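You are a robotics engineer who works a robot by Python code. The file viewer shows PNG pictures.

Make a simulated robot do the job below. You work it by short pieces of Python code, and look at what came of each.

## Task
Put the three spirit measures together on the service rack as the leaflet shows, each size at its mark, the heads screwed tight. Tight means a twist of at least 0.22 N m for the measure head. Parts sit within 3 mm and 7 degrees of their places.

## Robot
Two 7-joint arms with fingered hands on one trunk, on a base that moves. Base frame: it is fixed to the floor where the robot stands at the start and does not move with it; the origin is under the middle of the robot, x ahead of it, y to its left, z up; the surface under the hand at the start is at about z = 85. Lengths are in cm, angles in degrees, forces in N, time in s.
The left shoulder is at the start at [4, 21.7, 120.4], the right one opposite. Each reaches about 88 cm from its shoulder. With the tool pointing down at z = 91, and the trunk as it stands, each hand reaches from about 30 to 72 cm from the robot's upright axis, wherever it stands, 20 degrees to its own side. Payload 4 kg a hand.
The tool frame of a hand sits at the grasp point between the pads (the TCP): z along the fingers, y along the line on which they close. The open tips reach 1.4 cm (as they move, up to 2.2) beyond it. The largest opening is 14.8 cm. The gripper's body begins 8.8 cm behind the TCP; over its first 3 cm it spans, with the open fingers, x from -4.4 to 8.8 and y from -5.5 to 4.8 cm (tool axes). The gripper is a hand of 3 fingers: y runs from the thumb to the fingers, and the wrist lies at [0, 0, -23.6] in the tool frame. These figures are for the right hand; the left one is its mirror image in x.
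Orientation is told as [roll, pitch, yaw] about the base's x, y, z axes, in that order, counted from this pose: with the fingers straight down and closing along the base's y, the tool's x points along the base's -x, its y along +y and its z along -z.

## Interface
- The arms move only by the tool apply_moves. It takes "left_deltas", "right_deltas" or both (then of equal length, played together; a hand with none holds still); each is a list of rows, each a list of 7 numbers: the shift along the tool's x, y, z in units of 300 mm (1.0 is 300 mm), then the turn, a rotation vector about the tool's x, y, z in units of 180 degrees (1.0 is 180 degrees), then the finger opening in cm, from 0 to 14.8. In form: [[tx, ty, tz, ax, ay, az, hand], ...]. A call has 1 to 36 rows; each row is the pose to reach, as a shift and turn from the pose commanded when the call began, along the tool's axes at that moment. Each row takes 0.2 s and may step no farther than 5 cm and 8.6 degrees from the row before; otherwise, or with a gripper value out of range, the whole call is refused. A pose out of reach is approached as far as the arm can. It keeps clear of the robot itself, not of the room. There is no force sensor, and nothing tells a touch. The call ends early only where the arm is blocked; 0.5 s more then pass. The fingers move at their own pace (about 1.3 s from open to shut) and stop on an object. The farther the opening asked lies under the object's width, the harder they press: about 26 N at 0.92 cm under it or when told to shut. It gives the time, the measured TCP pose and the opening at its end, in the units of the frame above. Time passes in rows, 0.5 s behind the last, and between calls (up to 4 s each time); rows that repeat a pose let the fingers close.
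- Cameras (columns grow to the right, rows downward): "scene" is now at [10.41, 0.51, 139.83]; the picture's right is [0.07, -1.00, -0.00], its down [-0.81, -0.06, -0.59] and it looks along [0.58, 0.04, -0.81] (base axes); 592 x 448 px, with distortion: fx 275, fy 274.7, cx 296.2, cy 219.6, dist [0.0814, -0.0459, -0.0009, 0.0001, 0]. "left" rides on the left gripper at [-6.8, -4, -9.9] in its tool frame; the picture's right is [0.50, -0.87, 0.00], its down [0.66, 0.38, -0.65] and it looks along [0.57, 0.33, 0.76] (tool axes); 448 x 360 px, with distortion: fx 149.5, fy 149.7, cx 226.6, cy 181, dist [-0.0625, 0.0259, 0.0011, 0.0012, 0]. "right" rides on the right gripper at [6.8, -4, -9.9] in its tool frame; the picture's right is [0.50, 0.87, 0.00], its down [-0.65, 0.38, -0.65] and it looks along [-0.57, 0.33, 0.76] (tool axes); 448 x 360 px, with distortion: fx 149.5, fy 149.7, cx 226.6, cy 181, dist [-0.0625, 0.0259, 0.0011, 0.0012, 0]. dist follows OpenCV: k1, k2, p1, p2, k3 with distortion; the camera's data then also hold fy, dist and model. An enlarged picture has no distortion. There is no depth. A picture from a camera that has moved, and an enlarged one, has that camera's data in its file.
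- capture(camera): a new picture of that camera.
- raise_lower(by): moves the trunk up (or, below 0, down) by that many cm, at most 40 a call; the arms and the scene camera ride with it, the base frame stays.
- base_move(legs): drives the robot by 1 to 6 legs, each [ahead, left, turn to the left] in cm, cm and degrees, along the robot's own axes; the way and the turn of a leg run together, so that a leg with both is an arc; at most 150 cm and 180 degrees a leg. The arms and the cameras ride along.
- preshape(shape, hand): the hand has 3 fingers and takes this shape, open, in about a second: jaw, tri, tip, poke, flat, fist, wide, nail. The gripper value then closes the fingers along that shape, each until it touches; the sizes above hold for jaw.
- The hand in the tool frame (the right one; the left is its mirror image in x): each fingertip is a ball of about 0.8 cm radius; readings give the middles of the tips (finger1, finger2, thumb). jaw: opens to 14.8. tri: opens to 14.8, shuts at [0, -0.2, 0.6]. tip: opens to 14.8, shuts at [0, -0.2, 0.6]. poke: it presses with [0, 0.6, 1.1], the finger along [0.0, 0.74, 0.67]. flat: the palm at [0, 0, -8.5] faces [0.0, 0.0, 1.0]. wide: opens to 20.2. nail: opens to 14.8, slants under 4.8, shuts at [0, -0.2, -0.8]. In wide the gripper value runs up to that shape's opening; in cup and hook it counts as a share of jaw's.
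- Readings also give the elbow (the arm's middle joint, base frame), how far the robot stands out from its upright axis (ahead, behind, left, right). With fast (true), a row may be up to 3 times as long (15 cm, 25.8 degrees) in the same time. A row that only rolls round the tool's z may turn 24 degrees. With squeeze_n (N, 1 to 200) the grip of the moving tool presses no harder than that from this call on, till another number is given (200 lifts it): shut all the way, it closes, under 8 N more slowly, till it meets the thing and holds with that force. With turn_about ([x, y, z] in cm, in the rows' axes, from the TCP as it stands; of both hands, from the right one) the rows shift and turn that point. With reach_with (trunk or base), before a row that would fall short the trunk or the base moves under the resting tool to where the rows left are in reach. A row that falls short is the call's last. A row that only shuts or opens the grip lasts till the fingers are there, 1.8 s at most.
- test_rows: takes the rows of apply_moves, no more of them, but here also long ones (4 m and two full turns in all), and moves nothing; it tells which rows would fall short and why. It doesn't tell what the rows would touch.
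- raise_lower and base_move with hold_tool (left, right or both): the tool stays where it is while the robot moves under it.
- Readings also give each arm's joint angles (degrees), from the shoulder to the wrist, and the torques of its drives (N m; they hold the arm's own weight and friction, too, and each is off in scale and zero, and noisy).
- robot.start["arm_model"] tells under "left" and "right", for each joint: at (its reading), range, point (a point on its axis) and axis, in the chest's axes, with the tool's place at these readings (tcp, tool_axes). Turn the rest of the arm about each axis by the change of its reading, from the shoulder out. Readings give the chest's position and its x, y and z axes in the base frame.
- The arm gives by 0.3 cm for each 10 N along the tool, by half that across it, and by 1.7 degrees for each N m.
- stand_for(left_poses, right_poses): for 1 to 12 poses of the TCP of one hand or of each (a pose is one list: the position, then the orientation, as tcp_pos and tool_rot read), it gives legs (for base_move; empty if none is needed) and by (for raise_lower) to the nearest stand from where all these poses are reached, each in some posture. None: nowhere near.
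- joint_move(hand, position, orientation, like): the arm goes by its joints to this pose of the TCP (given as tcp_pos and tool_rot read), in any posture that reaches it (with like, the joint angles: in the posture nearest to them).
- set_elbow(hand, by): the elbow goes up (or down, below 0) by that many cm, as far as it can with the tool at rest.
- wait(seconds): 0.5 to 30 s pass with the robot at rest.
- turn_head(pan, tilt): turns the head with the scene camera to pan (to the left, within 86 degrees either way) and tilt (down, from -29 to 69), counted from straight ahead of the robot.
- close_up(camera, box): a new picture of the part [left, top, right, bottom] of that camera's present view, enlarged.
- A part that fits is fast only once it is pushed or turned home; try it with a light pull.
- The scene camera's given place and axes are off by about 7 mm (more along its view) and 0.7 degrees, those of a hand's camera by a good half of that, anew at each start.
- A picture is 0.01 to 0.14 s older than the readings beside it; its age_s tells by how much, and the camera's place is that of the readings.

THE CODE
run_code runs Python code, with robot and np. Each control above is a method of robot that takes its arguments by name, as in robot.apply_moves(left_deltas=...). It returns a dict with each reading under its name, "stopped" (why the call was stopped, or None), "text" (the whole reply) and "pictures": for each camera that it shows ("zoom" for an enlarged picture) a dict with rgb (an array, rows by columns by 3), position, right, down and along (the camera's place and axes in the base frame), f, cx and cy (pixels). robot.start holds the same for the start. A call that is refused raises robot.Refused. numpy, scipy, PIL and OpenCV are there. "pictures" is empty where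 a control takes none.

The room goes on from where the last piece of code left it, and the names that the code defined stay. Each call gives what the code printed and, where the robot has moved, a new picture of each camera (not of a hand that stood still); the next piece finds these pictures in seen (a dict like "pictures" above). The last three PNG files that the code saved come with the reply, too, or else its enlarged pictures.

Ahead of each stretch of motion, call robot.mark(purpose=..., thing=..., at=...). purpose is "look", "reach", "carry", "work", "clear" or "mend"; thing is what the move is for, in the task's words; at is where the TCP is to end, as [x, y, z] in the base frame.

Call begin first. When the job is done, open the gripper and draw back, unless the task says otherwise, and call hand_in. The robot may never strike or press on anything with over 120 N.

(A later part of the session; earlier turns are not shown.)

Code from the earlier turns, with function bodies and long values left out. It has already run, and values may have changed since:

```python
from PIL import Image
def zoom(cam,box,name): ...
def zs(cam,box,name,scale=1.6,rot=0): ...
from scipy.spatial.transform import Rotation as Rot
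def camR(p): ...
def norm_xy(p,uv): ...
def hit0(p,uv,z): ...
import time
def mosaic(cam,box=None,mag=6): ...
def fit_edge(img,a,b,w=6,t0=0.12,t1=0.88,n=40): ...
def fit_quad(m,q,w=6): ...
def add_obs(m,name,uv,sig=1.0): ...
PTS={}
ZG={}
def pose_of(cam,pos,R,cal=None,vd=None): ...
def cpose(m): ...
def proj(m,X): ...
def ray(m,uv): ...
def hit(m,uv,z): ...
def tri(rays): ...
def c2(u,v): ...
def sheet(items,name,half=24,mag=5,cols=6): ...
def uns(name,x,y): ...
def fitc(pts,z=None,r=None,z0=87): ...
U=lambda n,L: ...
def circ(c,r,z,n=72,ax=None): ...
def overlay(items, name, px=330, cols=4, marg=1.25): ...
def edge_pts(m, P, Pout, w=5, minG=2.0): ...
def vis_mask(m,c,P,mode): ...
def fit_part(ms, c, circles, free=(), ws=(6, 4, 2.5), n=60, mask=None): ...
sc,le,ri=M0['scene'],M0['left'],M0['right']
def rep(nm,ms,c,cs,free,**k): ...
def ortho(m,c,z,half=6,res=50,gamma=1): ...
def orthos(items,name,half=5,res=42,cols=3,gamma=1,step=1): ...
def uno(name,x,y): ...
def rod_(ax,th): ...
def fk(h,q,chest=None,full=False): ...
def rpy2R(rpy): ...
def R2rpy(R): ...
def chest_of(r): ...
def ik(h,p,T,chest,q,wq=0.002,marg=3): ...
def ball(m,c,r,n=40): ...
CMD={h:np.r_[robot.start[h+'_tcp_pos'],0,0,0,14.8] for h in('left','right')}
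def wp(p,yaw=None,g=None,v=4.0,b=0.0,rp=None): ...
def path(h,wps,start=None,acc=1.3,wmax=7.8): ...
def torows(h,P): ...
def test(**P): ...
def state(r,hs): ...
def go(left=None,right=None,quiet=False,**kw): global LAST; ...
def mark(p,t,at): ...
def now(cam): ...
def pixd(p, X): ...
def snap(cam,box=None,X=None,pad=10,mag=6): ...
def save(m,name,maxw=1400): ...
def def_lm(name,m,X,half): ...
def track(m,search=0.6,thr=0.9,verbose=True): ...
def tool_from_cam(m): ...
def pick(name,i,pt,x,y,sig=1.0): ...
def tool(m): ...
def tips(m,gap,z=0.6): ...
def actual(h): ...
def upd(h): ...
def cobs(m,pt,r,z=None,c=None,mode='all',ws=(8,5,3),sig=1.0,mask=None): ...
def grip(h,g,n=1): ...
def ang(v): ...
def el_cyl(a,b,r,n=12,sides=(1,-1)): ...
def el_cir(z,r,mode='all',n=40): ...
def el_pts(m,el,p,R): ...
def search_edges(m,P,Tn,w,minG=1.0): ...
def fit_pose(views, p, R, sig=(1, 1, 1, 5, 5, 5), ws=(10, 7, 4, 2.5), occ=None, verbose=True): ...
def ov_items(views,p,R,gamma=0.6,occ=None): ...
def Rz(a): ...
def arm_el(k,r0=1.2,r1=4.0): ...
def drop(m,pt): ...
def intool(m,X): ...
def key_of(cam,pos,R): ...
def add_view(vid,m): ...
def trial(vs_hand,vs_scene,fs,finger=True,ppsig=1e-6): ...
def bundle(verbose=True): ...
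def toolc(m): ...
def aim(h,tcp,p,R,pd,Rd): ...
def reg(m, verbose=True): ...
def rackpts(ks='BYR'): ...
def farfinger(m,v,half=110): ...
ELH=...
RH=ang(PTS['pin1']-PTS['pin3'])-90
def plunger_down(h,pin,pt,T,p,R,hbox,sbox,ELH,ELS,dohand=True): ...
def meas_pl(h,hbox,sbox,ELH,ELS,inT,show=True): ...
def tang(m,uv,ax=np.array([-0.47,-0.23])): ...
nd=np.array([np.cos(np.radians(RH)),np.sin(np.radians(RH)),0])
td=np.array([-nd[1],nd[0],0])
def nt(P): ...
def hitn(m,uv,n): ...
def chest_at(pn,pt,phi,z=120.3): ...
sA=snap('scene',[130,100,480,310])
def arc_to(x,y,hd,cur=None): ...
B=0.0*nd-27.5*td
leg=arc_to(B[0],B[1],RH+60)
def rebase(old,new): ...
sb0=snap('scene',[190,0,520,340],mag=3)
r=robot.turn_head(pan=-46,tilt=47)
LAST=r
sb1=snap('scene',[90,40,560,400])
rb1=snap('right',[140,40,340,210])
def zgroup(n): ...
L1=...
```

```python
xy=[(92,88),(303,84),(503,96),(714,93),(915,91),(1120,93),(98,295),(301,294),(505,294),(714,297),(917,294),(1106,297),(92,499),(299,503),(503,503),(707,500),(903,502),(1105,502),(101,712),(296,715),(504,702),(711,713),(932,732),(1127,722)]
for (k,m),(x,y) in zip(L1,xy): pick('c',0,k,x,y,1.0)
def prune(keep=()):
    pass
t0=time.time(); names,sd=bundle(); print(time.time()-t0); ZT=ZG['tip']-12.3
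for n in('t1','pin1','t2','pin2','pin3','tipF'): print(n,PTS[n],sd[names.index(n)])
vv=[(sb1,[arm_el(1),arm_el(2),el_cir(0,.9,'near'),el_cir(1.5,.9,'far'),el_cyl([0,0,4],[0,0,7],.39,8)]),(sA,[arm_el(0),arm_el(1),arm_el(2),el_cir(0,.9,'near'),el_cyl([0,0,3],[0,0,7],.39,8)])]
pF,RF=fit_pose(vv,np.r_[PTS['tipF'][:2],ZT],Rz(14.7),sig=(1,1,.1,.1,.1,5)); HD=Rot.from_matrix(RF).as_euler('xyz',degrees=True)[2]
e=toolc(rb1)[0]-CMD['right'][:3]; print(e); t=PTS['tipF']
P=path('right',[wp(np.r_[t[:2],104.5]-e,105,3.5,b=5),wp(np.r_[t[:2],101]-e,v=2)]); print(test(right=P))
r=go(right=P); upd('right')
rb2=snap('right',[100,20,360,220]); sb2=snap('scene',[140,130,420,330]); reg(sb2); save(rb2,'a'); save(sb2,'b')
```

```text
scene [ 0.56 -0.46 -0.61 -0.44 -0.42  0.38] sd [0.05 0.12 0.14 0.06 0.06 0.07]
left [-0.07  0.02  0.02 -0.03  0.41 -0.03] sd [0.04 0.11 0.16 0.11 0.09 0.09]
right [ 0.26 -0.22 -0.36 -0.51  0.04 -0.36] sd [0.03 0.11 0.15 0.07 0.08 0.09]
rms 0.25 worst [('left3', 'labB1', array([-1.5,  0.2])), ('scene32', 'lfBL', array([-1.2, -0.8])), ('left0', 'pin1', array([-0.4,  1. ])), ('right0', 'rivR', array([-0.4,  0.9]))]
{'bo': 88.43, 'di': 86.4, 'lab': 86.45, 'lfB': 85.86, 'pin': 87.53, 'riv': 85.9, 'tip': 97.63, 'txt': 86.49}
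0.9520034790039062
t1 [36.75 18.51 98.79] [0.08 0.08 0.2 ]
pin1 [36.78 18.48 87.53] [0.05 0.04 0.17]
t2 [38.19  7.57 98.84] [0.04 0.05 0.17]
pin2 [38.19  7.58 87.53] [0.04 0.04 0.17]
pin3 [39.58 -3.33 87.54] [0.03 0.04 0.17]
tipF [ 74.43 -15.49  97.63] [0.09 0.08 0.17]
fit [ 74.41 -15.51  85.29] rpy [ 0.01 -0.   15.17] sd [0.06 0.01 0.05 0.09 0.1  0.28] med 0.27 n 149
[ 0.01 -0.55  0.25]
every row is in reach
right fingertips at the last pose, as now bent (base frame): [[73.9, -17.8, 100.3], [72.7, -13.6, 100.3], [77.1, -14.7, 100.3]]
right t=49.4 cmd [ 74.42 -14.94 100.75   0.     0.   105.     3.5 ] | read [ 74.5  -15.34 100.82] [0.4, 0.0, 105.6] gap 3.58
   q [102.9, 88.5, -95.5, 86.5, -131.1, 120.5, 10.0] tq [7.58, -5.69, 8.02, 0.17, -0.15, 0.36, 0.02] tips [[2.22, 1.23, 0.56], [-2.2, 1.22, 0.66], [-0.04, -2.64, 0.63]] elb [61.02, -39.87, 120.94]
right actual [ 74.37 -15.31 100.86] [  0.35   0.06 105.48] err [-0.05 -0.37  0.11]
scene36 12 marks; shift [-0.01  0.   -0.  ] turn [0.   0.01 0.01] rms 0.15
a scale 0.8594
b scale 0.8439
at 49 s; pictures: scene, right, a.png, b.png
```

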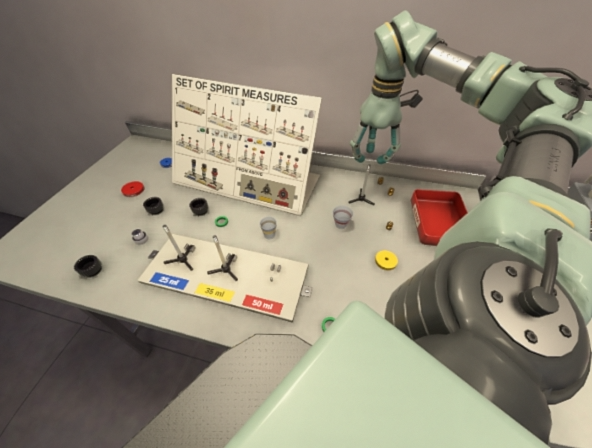

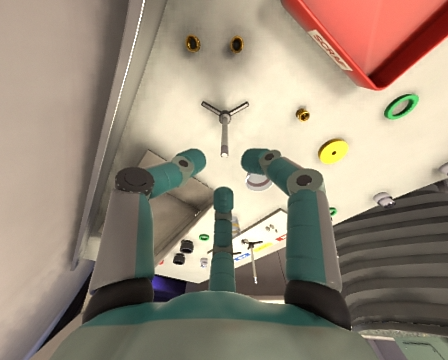

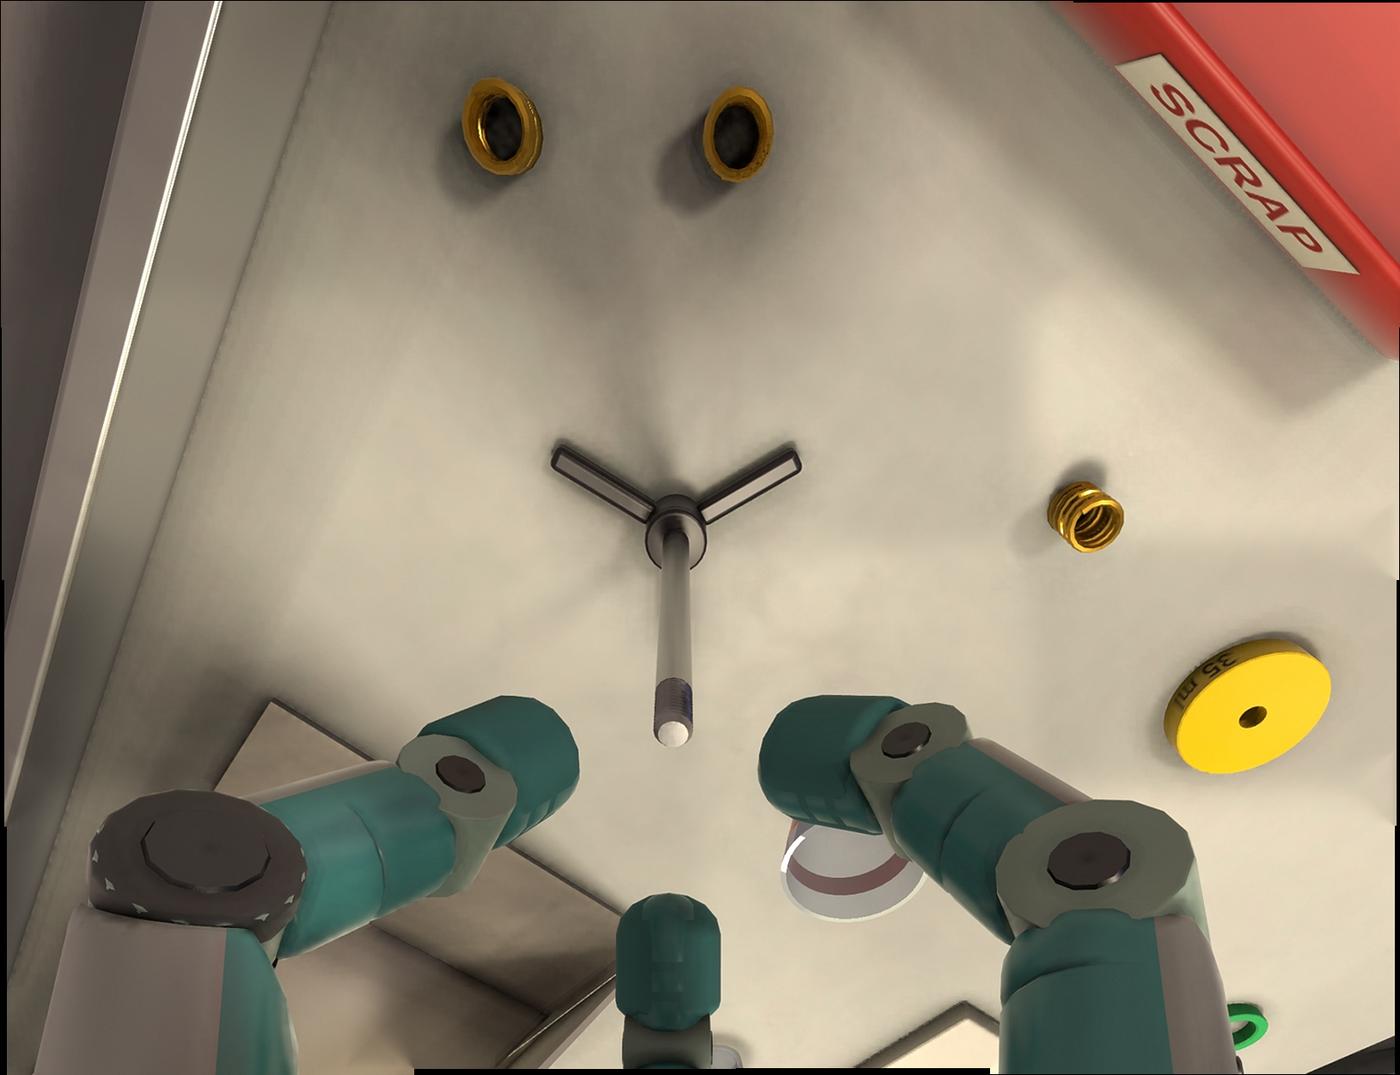

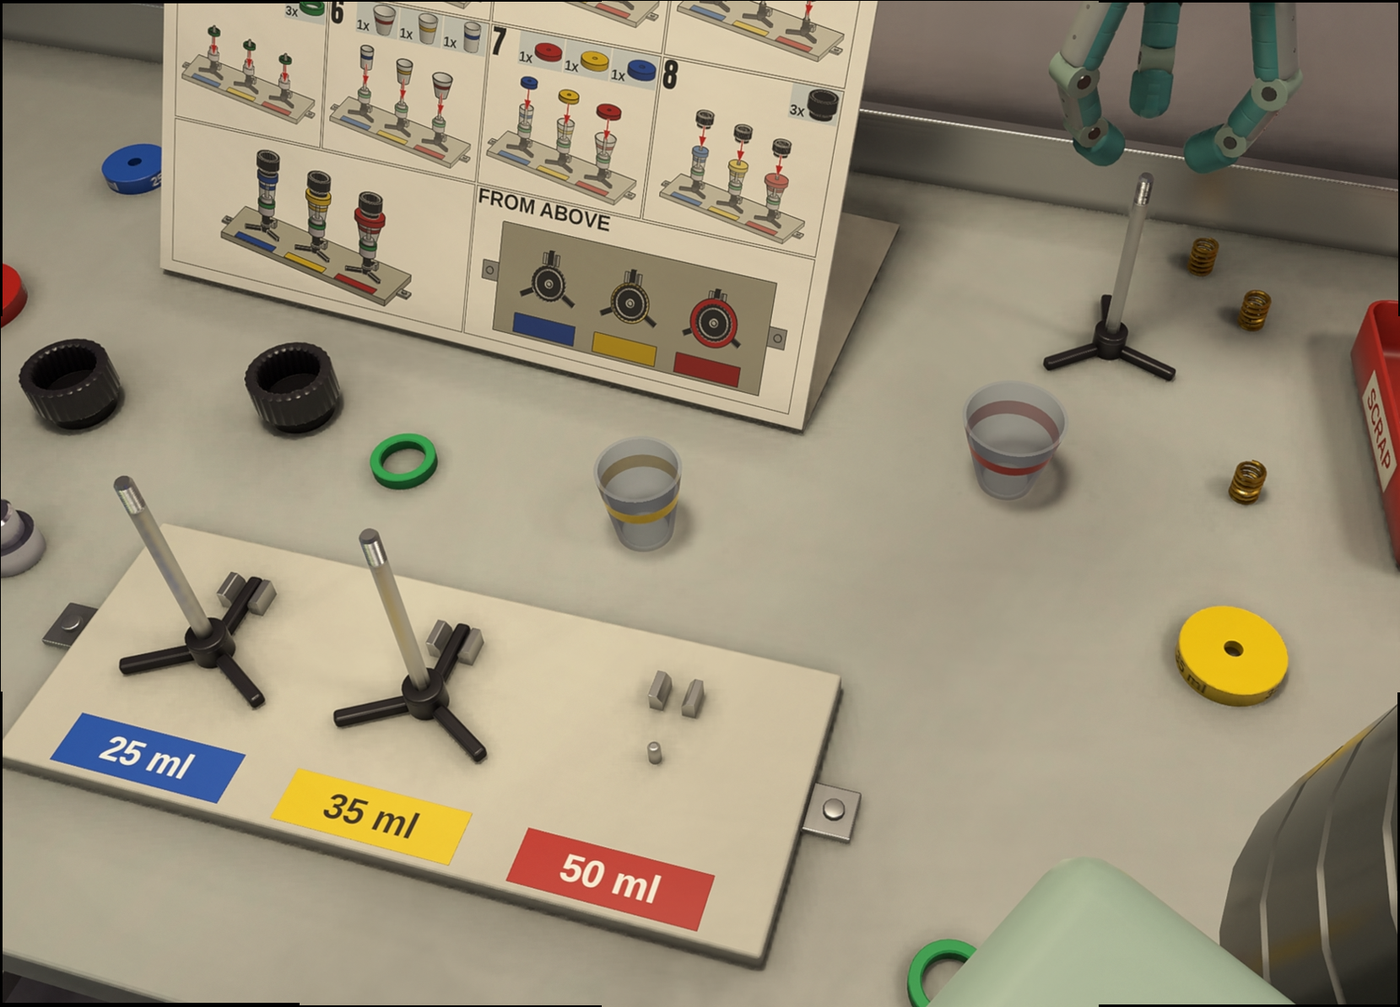

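```python
cobs(rb2,'tipF',0.3,c=hit(rb2,np.array([673,734])/0.8594,ZG['tip']),ws=(4,2.5)); cobs(rb2,'diY',0.45,c=hit(rb2,np.array([1252,717])/0.8594,ZG['di']),ws=(4,2.5))
# springs: top-circle centres in the hand view and the scene view
for k,a,b in [('sp1',(499,126),(1205,245)),('sp2',(738,134),(1256,298)),('sp3',(1096,525),(1250,470))]:
    print(k,tri([ray(rb2,np.array(a)/0.8594),ray(sb2,np.array(b)/0.8439)]))
reg(rb2); pt,T=toolc(rb2)
pp,RR=fit_pose([(rb2,[arm_el(0),arm_el(2),el_cir(0,.9,'near'),el_cir(1.5,.9,'all'),el_cir(12.3,.3,'all',24)]),(sb2,[arm_el(1),arm_el(2),el_cir(0,.9,'near'),el_cyl([0,0,4],[0,0,7],.39,8)])],pF,RF); HD=Rot.from_matrix(RR).as_euler('xyz',degrees=True)[2]
e=pt-CMD['right'][:3]; print('e',e,R2rpy(T)); t=pp+RR[:,2]*4.7; s=PTS['pin3']
P1=path('right',[wp(np.r_[t[:2],99.5]-e,v=2,b=0.7,rp=(-0.3,0)),wp(np.r_[t[:2],90.65]-e,v=2.5)])
G=P1[-1:].copy(); G[0,6]=0
P2=path('right',[wp(G[0,:3]+[0,0,9],v=2.5,b=2.5),wp(np.r_[s[:2],99]-e,yaw=105+RH-HD,b=3.5),wp(np.r_[s[:2],93.9]-e,v=1.5)],start=G[0])
print(len(P1),len(P2),test(right=np.vstack([P1,G,P2])))
r=go(right=np.vstack([P1,P1[-1:],G]),squeeze_n=12)
mark('carry','plunger of the 50 ml measure',[s[0],s[1],91.8])
r=go(right=P2)
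ELS=[arm_el(1),arm_el(2),el_cir(0,.9,'near')]
a=snap('right',[170,20,400,280]); b=snap('scene',[150,225,320,320]); reg(a); reg(b); pt,T=toolc(a); v=[(a,ELH),(b,ELS)]
p,R=fit_pose(v,pt+[0,0,-5.35],Rz(RH),ws=(20,14,10,7,4,2.5)); inT=(T.T@(p-pt),T.T@R)
print('off pin',p-PTS['pin3'],'in tool',inT[0],'true-cmd',pt-CMD['right'][:3],R2rpy(T)-CMD['right'][3:6])
overlay(ov_items(v,p,R),'a',px=680,cols=2,marg=1.1)
```

```text
right35 tipF shift [0.   0.01] (0.13, 57)
right35 diY shift [-0.01 -0.01] (0.06, 60)
sp1 (array([ 83.7 , -19.02,  87.08]), [0.028970184386284077, 0.028970184386289233])
sp2 (array([ 79.89, -22.73,  87.15]), [0.042780592998240795, 0.04278059299824177])
sp3 (array([ 66.22, -24.75,  87.14]), [0.034819468127873704, 0.034819468127880476])
right35 2 marks; shift [ 0.01 -0.06 -0.02] turn [-0.01  0.1  -0.1 ] rms 0.41
fit [ 74.4  -15.52  85.28] rpy [-0.23  0.09 14.4 ] sd [0.01 0.01 0.02 0.07 0.07 0.19] med 0.26 n 146
e [-0.05 -0.42  0.09] [  0.45   0.04 105.38]
7 18 every row is in reach
right fingertips at the last pose, as now bent (base frame): [[38.7, -5.9, 93.5], [38.1, -1.5, 93.5], [42.3, -3.2, 93.5]]
right t=53.2 cmd [ 74.45 -15.07  90.56  -0.3    0.   105.     0.  ] | read [ 74.57 -15.47  90.61] [-0.1, 0.0, 105.5] gap 0.36
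   q [90.0, 88.1, -101.3, 86.0, -117.5, 94.0, 22.8] tq [7.53, -0.65, 7.8, -0.11, -0.12, 0.22, 0.01] tips [[0.91, 0.53, 0.59], [-0.89, 0.54, 0.51], [-0.07, -0.85, 0.53]] elb [60.71, -39.36, 119.89]
right t=58.2 cmd [39.64 -2.91 93.81 -0.3   0.   97.9   0.  ] | read [39.76 -3.47 94.11] [-0.2, -0.2, 98.4] gap 0.26
   q [84.4, 60.2, -90.0, 137.6, -130.3, 107.7, 103.3] tq [11.9, 0.07, 6.68, 0.01, -0.13, 0.25, -0.08] tips [[0.91, 0.53, 0.59], [-0.89, 0.54, 0.51], [0.05, -0.75, 0.53]] elb [60.99, -21.95, 118.68]
right37 6 marks; shift [-0.05  0.1   0.06] turn [-0.04  0.   -0.08] rms 0.33
scene38 12 marks; shift [-0.01  0.    0.  ] turn [0.   0.01 0.  ] rms 0.19
fit [39.45 -3.31 88.76] rpy [2.17 0.61 6.64] sd [0.01 0.01 0.02 0.11 0.13 0.15] med 0.33 n 154
off pin [-0.13  0.02  1.22] in tool [-0.12  0.22  5.35] true-cmd [ 0.02 -0.51  0.31] [-0.   -0.11  0.52]
at 58 s; pictures: scene, right, a.png
```

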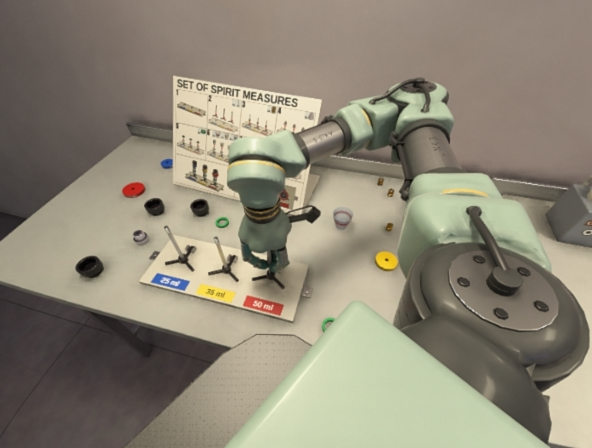

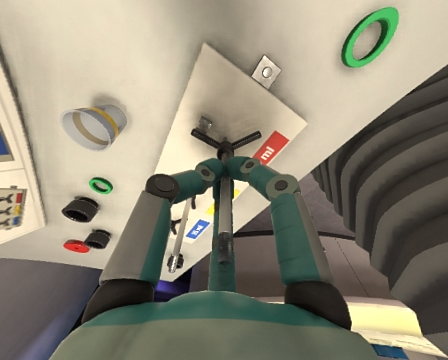

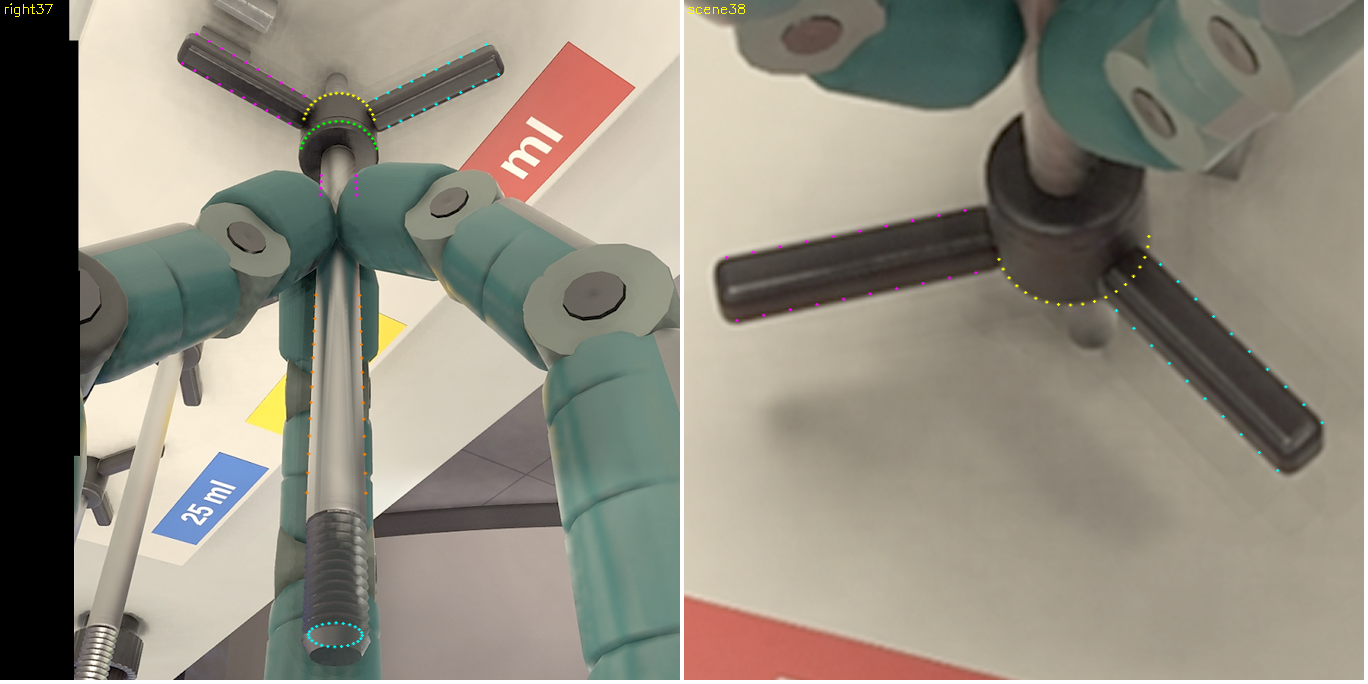

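```python
u0=proj(a,p+R[:,2]*12.3); sheet([('tip',a,u0)],'c',half=80,mag=3)
best=[]
for k in (-4,-2,0,2,4):
    ax=np.cross([0,0,1],(cpose(a)[0]-p)); ax/=np.linalg.norm(ax)
    R_=Rot.from_rotvec(np.radians(k)*ax).as_matrix()@R
    best.append(fit_pose(v,p,R_,ws=(8,5,3,2.5)))
```

```text
fit [39.49 -3.32 88.76] rpy [-0.11 -0.96  5.89] sd [0.01 0.01 0.02 0.15 0.15 0.15] med 0.45 n 140
fit [39.48 -3.32 88.78] rpy [ 0.02 -0.83  5.95] sd [0.01 0.01 0.02 0.15 0.15 0.16] med 0.52 n 139
fit [39.45 -3.31 88.76] rpy [2.16 0.61 6.62] sd [0.01 0.01 0.02 0.12 0.13 0.15] med 0.32 n 148
fit [39.45 -3.29 88.71] rpy [3.75 1.37 7.31] sd [0.01 0.01 0.02 0.11 0.12 0.16] med 0.37 n 138
fit [39.44 -3.27 88.7 ] rpy [5.46 2.14 8.25] sd [0.01 0.01 0.02 0.11 0.12 0.18] med 0.45 n 129
at 58 s; pictures: none, as the robot has not moved
```

```python
overlay(ov_items(v,*best[0])+ov_items(v,*best[1]),'a',px=680,cols=2,marg=1.1)
b2=snap('scene',[235,200,295,290]); save(b2,'b')
```

```text
b scale 1
at 58 s; pictures: a.png, b.png
```

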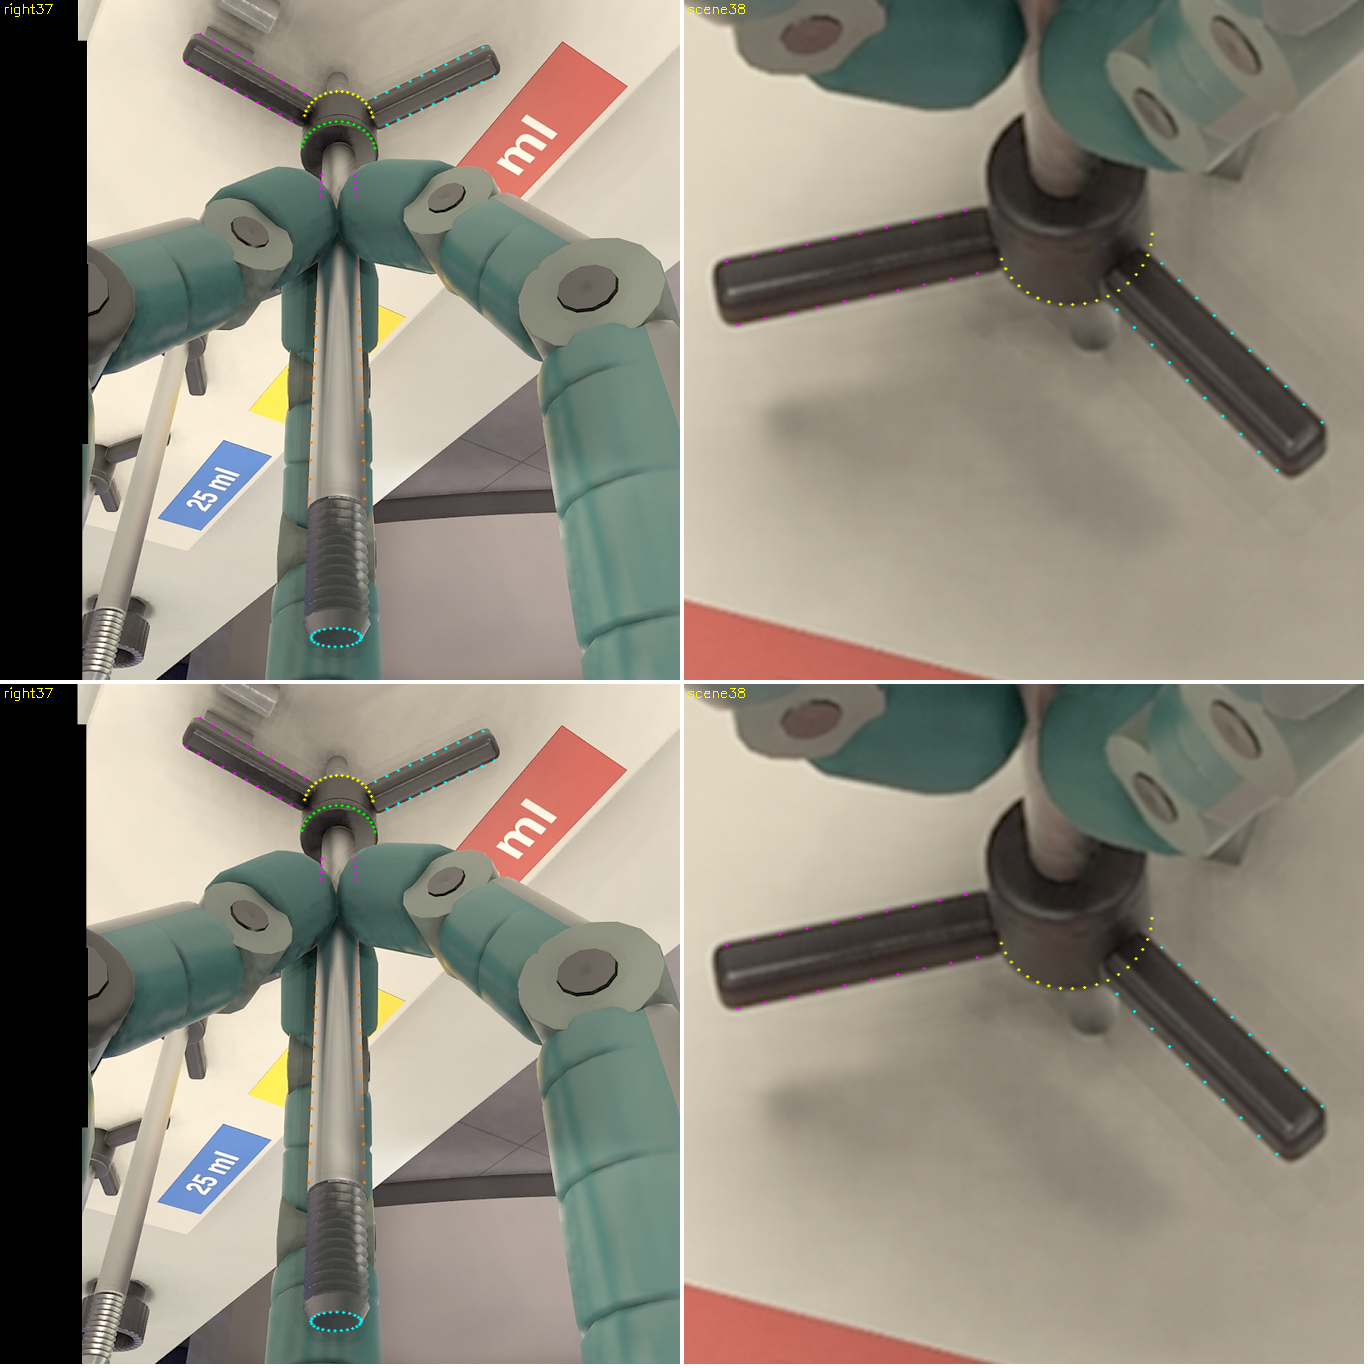

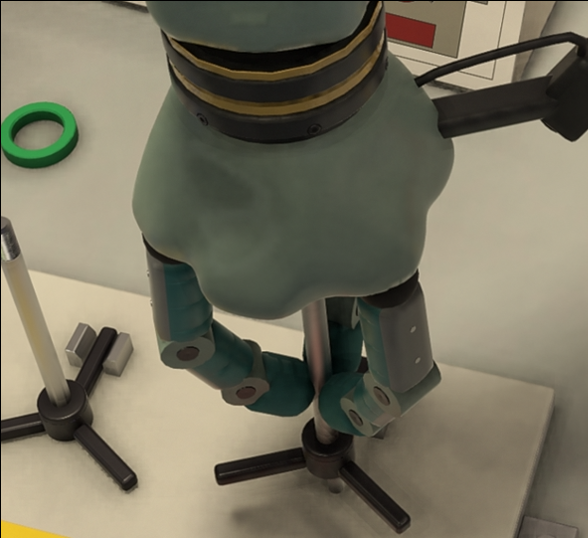

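```python
ELH[-1]=el_cir(12.38,.3,'all',24)
v=[(a,ELH),(b,ELS)]; p,R=fit_pose(v,*best[1],ws=(6,4,2.5)); inT=(T.T@(p-pt),T.T@R)
pos,e=aim('right',pt,p,R,np.r_[PTS['pin3'][:2],PTS['pin3'][2]+0.3],Rz(RH))
go(right=path('right',[wp(pos+[0,0,0.4],yaw=e[2],rp=e[:2],v=0.5,b=0.2),wp(pos,v=0.4)]))
hb=[170,20,400,280]; sb_=[150,225,320,320]
p,R,pt,T=meas_pl('right',hb,sb_,ELH,ELS,inT); off=p-PTS['pin3']; print('off',off)
if np.hypot(*off[:2])<0.16:
    c=CMD['right']; dz=ZG['lab']-0.04-p[2]-0.08
    go(right=path('right',[wp(c[:3]+[-off[0],-off[1],-0.15],v=0.4,b=0.07),wp(c[:3]+[-off[0],-off[1],dz],v=0.4)]))
    p,R,pt,T=meas_pl('right',hb,sb_,ELH,ELS,inT); print(p-PTS['pin3'],p[2]-ZG['lab'])
```

```text
fit [39.47 -3.32 88.77] rpy [ 0.75 -0.42  6.15] sd [0.01 0.01 0.02 0.16 0.19 0.16] med 0.44 n 134
right t=59.2 cmd [39.78 -2.84 92.88  0.14  0.73 99.05  0.  ] | read [39.9  -3.53 93.29] [0.2, 0.7, 99.4] gap 0.26
   q [83.3, 60.0, -90.7, 136.6, -130.6, 106.9, 101.9] tq [11.89, -0.26, 6.72, 0.37, -0.19, 0.23, -0.01] tips [[0.91, 0.53, 0.59], [-0.89, 0.54, 0.51], [0.05, -0.75, 0.53]] elb [61.06, -21.63, 118.23]
right40 6 marks; shift [-0.02  0.07  0.03] turn [0.03 0.   0.02] rms 0.29
scene41 12 marks; shift [-0.  0.  0.] turn [0.01 0.01 0.  ] rms 0.16
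fit [39.5  -3.42 87.89] rpy [-0.24  0.23  7.31] sd [0.01 0.01 0.02 0.13 0.15 0.15] med 0.38 n 146
true-cmd [-0.02 -0.58  0.37] given-cmd [ 0.   -0.66  0.34] rot [0.13 0.04 0.47] in tool [-0.11  0.23  5.36]
off [-0.08 -0.09  0.35]
right t=60.5 cmd [39.86 -2.75 91.32  0.14  0.73 99.05  0.  ] | read [39.82 -3.41 91.81] [0.2, 0.7, 99.4] gap 0.3
   q [81.3, 59.7, -91.5, 135.7, -132.3, 105.4, 102.2] tq [11.78, 0.46, 6.53, 0.5, -0.36, 0.14, 0.02] tips [[0.91, 0.53, 0.59], [-0.89, 0.54, 0.51], [0.05, -0.75, 0.53]] elb [60.74, -21.85, 117.65]
right42 5 marks; shift [-0.09 -0.   -0.05] turn [-0.03  0.    0.01] rms 0.29
scene43 12 marks; shift [-0.  0. -0.] turn [0.   0.01 0.  ] rms 0.16
fit [39.63 -3.26 86.41] rpy [-0.54 -0.55  7.47] sd [0.01 0.01 0.02 0.14 0.15 0.16] med 0.43 n 154
true-cmd [-0.05 -0.53  0.45] given-cmd [ 0.05 -0.52  0.5 ] rot [ 0.12 -0.02  0.41] in tool [-0.11  0.15  5.35]
[ 0.05  0.07 -1.12] -0.03805288905539328
at 61 s; pictures: scene, right, a.png
```

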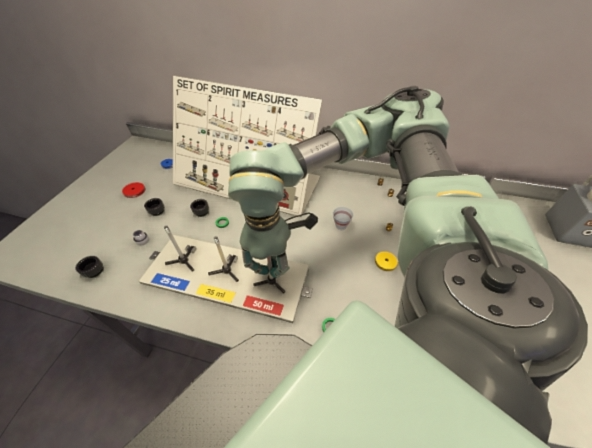

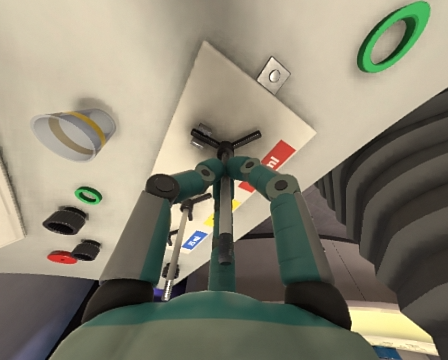

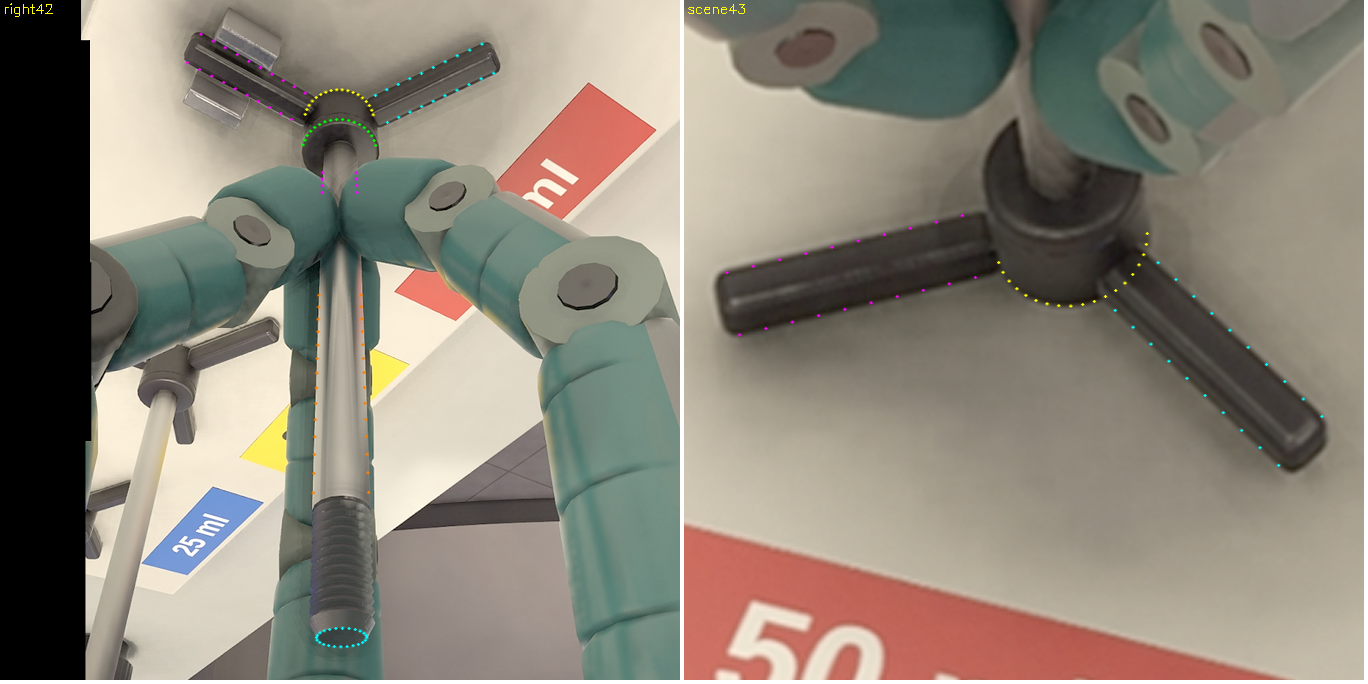

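```python
uv=proj(sA,np.array([74,-37,87.])); x0,y0=int(uv[0]-330),int(uv[1]-230); print(x0,y0)
Image.fromarray(sA['rgb'][max(0,y0):y0+480,x0:x0+660]).resize((1320,960),Image.LANCZOS).save('a.png'); print(sA['rgb'].shape)
uv=proj(ri,np.array([74,-33,87.])); x1,y1=int(uv[0]-250),int(uv[1]-250); print(x1,y1)
Image.fromarray(ri['rgb'][y1:y1+500,x1:x1+500]).resize((1000,1000),Image.LANCZOS).save('b.png')
```

```text
1536 86
(1250, 2064, 3)
577 874
at 61 s; pictures: a.png, b.png
```

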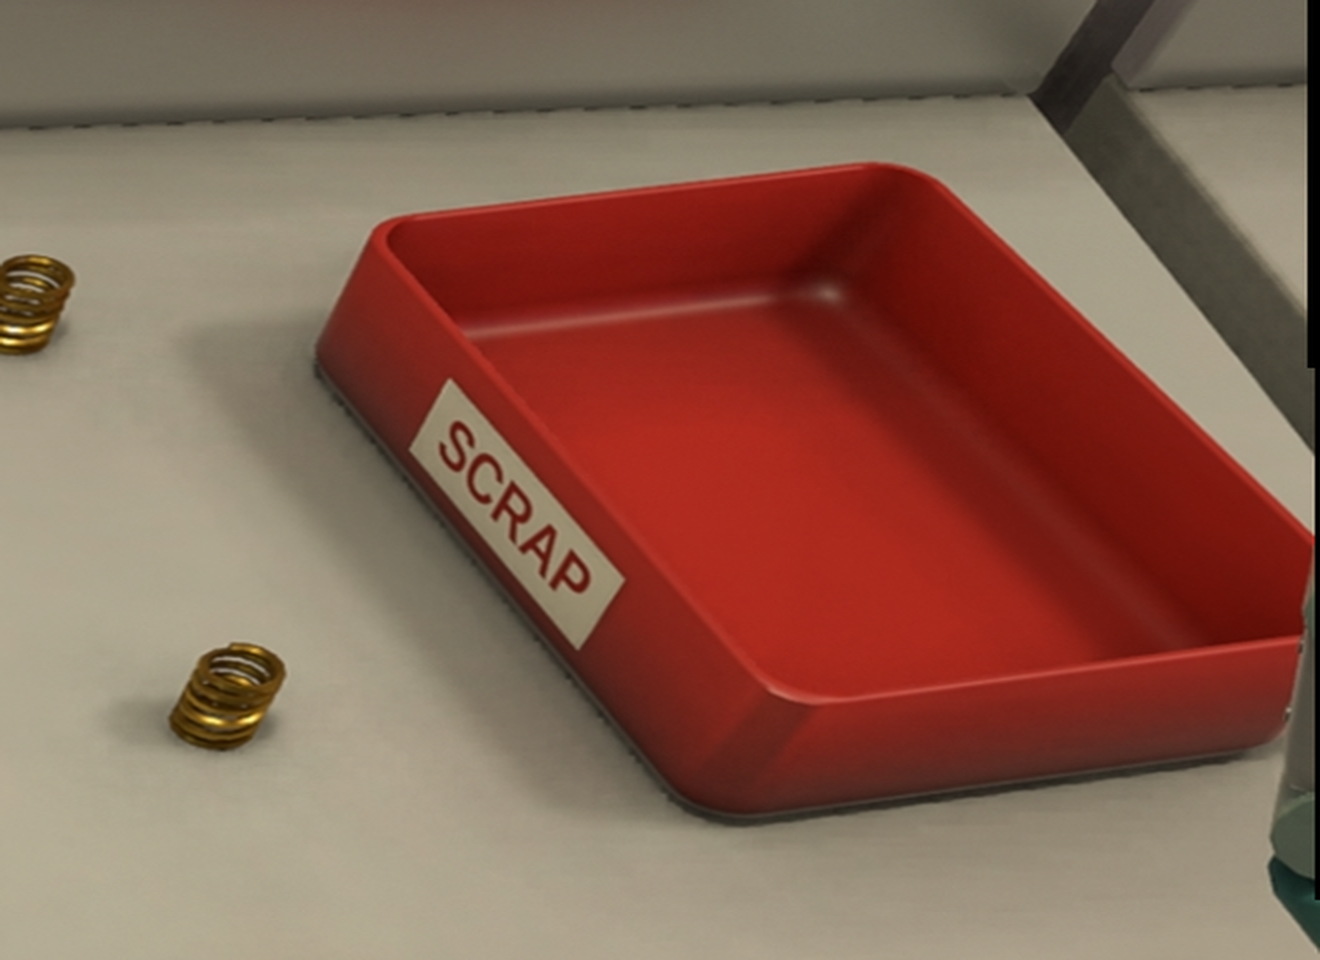

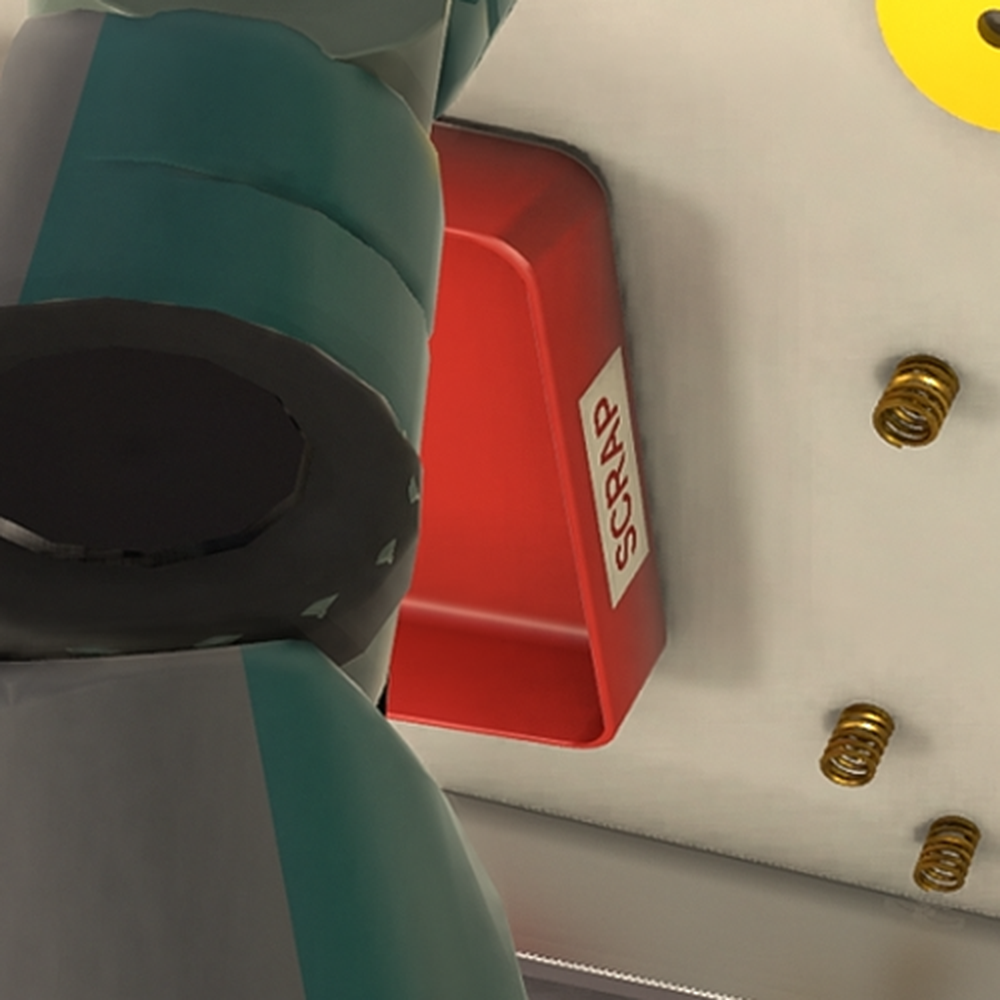

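```python
ZT=85.27
A_=lambda x,y:(1536+x/3,86+y/3*(1.0)) 
# the crop was cut at the mosaic's right edge: 528 px wide, shown 1320 wide; 480 high, shown 960
A_=lambda x,y:(1536+x*528/1320,86+y/2)
B_=lambda x,y:(577+x/2,874+y/2)
for a_,b_ in [((375,232),(610,740)),((775,693),(528,262)),((449,379),(614,605)),((625,579),(579,397))]: print(tri([ray(sA,A_(*a_)),ray(ri,B_(*b_))]))
for a_ in [(315,365),(680,800),(760,822),(1260,750)]: print(hit(sA,A_(*a_),ZT))
```

```text
(array([ 78.91, -28.59,  89.4 ]), [0.026179570402863027, 0.02617957040287406])
(array([ 63.74, -32.78,  89.31]), [0.015060596148605747, 0.01506059614858897])
(array([ 74.77, -29.59,  88.41]), [0.03323098545022612, 0.03323098545024375])
(array([ 68.05, -31.48,  88.43]), [0.0415785855517529, 0.04157858555174359])
[ 79.09 -28.81  85.27]
[ 64.4  -32.9   85.27]
[ 63.81 -34.18  85.27]
[ 66.64 -43.74  85.27]
at 61 s; pictures: none, as the robot has not moved
```

```python
SP={'sp1':np.array([83.70,-19.02]),'sp2':np.array([79.89,-22.73]),'sp3':np.array([66.22,-24.75])}
EE={'right':np.array([-0.04,-0.45,0.2])}
def release(h,g,up,what,rp=None):
    c=CMD[h].copy(); G=grip(h,g); return G,wp([c[0],c[1],up],rp=rp,v=3,b=2.5)
def go_marked(h,P,marks,**kw):
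    # one flowing call; the mark is that of its main purpose
    mark(*marks); return go(**{h:P},**kw)
e=EE['right']; t=SP['sp3']; G,w0=release('right',3.4,104,'',rp=(-0.25,0))
P=np.vstack([G,path('right',[w0,wp(np.r_[t,99]-e,yaw=75,b=5),wp(np.r_[t,ZT+5]-e,v=2)],start=G[-1])]); print(len(P),test(right=P))
mark('reach','spring',[t[0],t[1],ZT+1.75]); go(right=P)
a=snap('right',[120,60,330,220]); b=snap('scene',[150,170,430,320]); reg(b); save(a,'a'); save(b,'b')
```

```text
20 every row is in reach
right fingertips at the last pose, as now bent (base frame): [[65.7, -25.5, 89.6], [66.2, -23.8, 89.7], [67.1, -24.9, 89.6]]
right t=66.7 cmd [ 66.26 -24.3   90.07  -0.25   0.    75.     3.4 ] | read [ 66.36 -24.69  90.19] [-0.2, -0.3, 75.3] gap 3.49
   q [99.4, 107.3, -109.9, 111.3, -126.0, 96.5, 59.1] tq [1.91, -3.44, 7.54, 0.61, -0.22, 0.21, 0.01] tips [[2.17, 1.31, 0.6], [-2.18, 1.2, 0.49], [0.02, -2.49, 0.57]] elb [55.77, -50.6, 118.72]
scene45 12 marks; shift [-0.01  0.   -0.  ] turn [ 0.    0.01 -0.  ] rms 0.28
a scale 1
b scale 0.8439
at 67 s; pictures: scene, right, a.png, b.png
```

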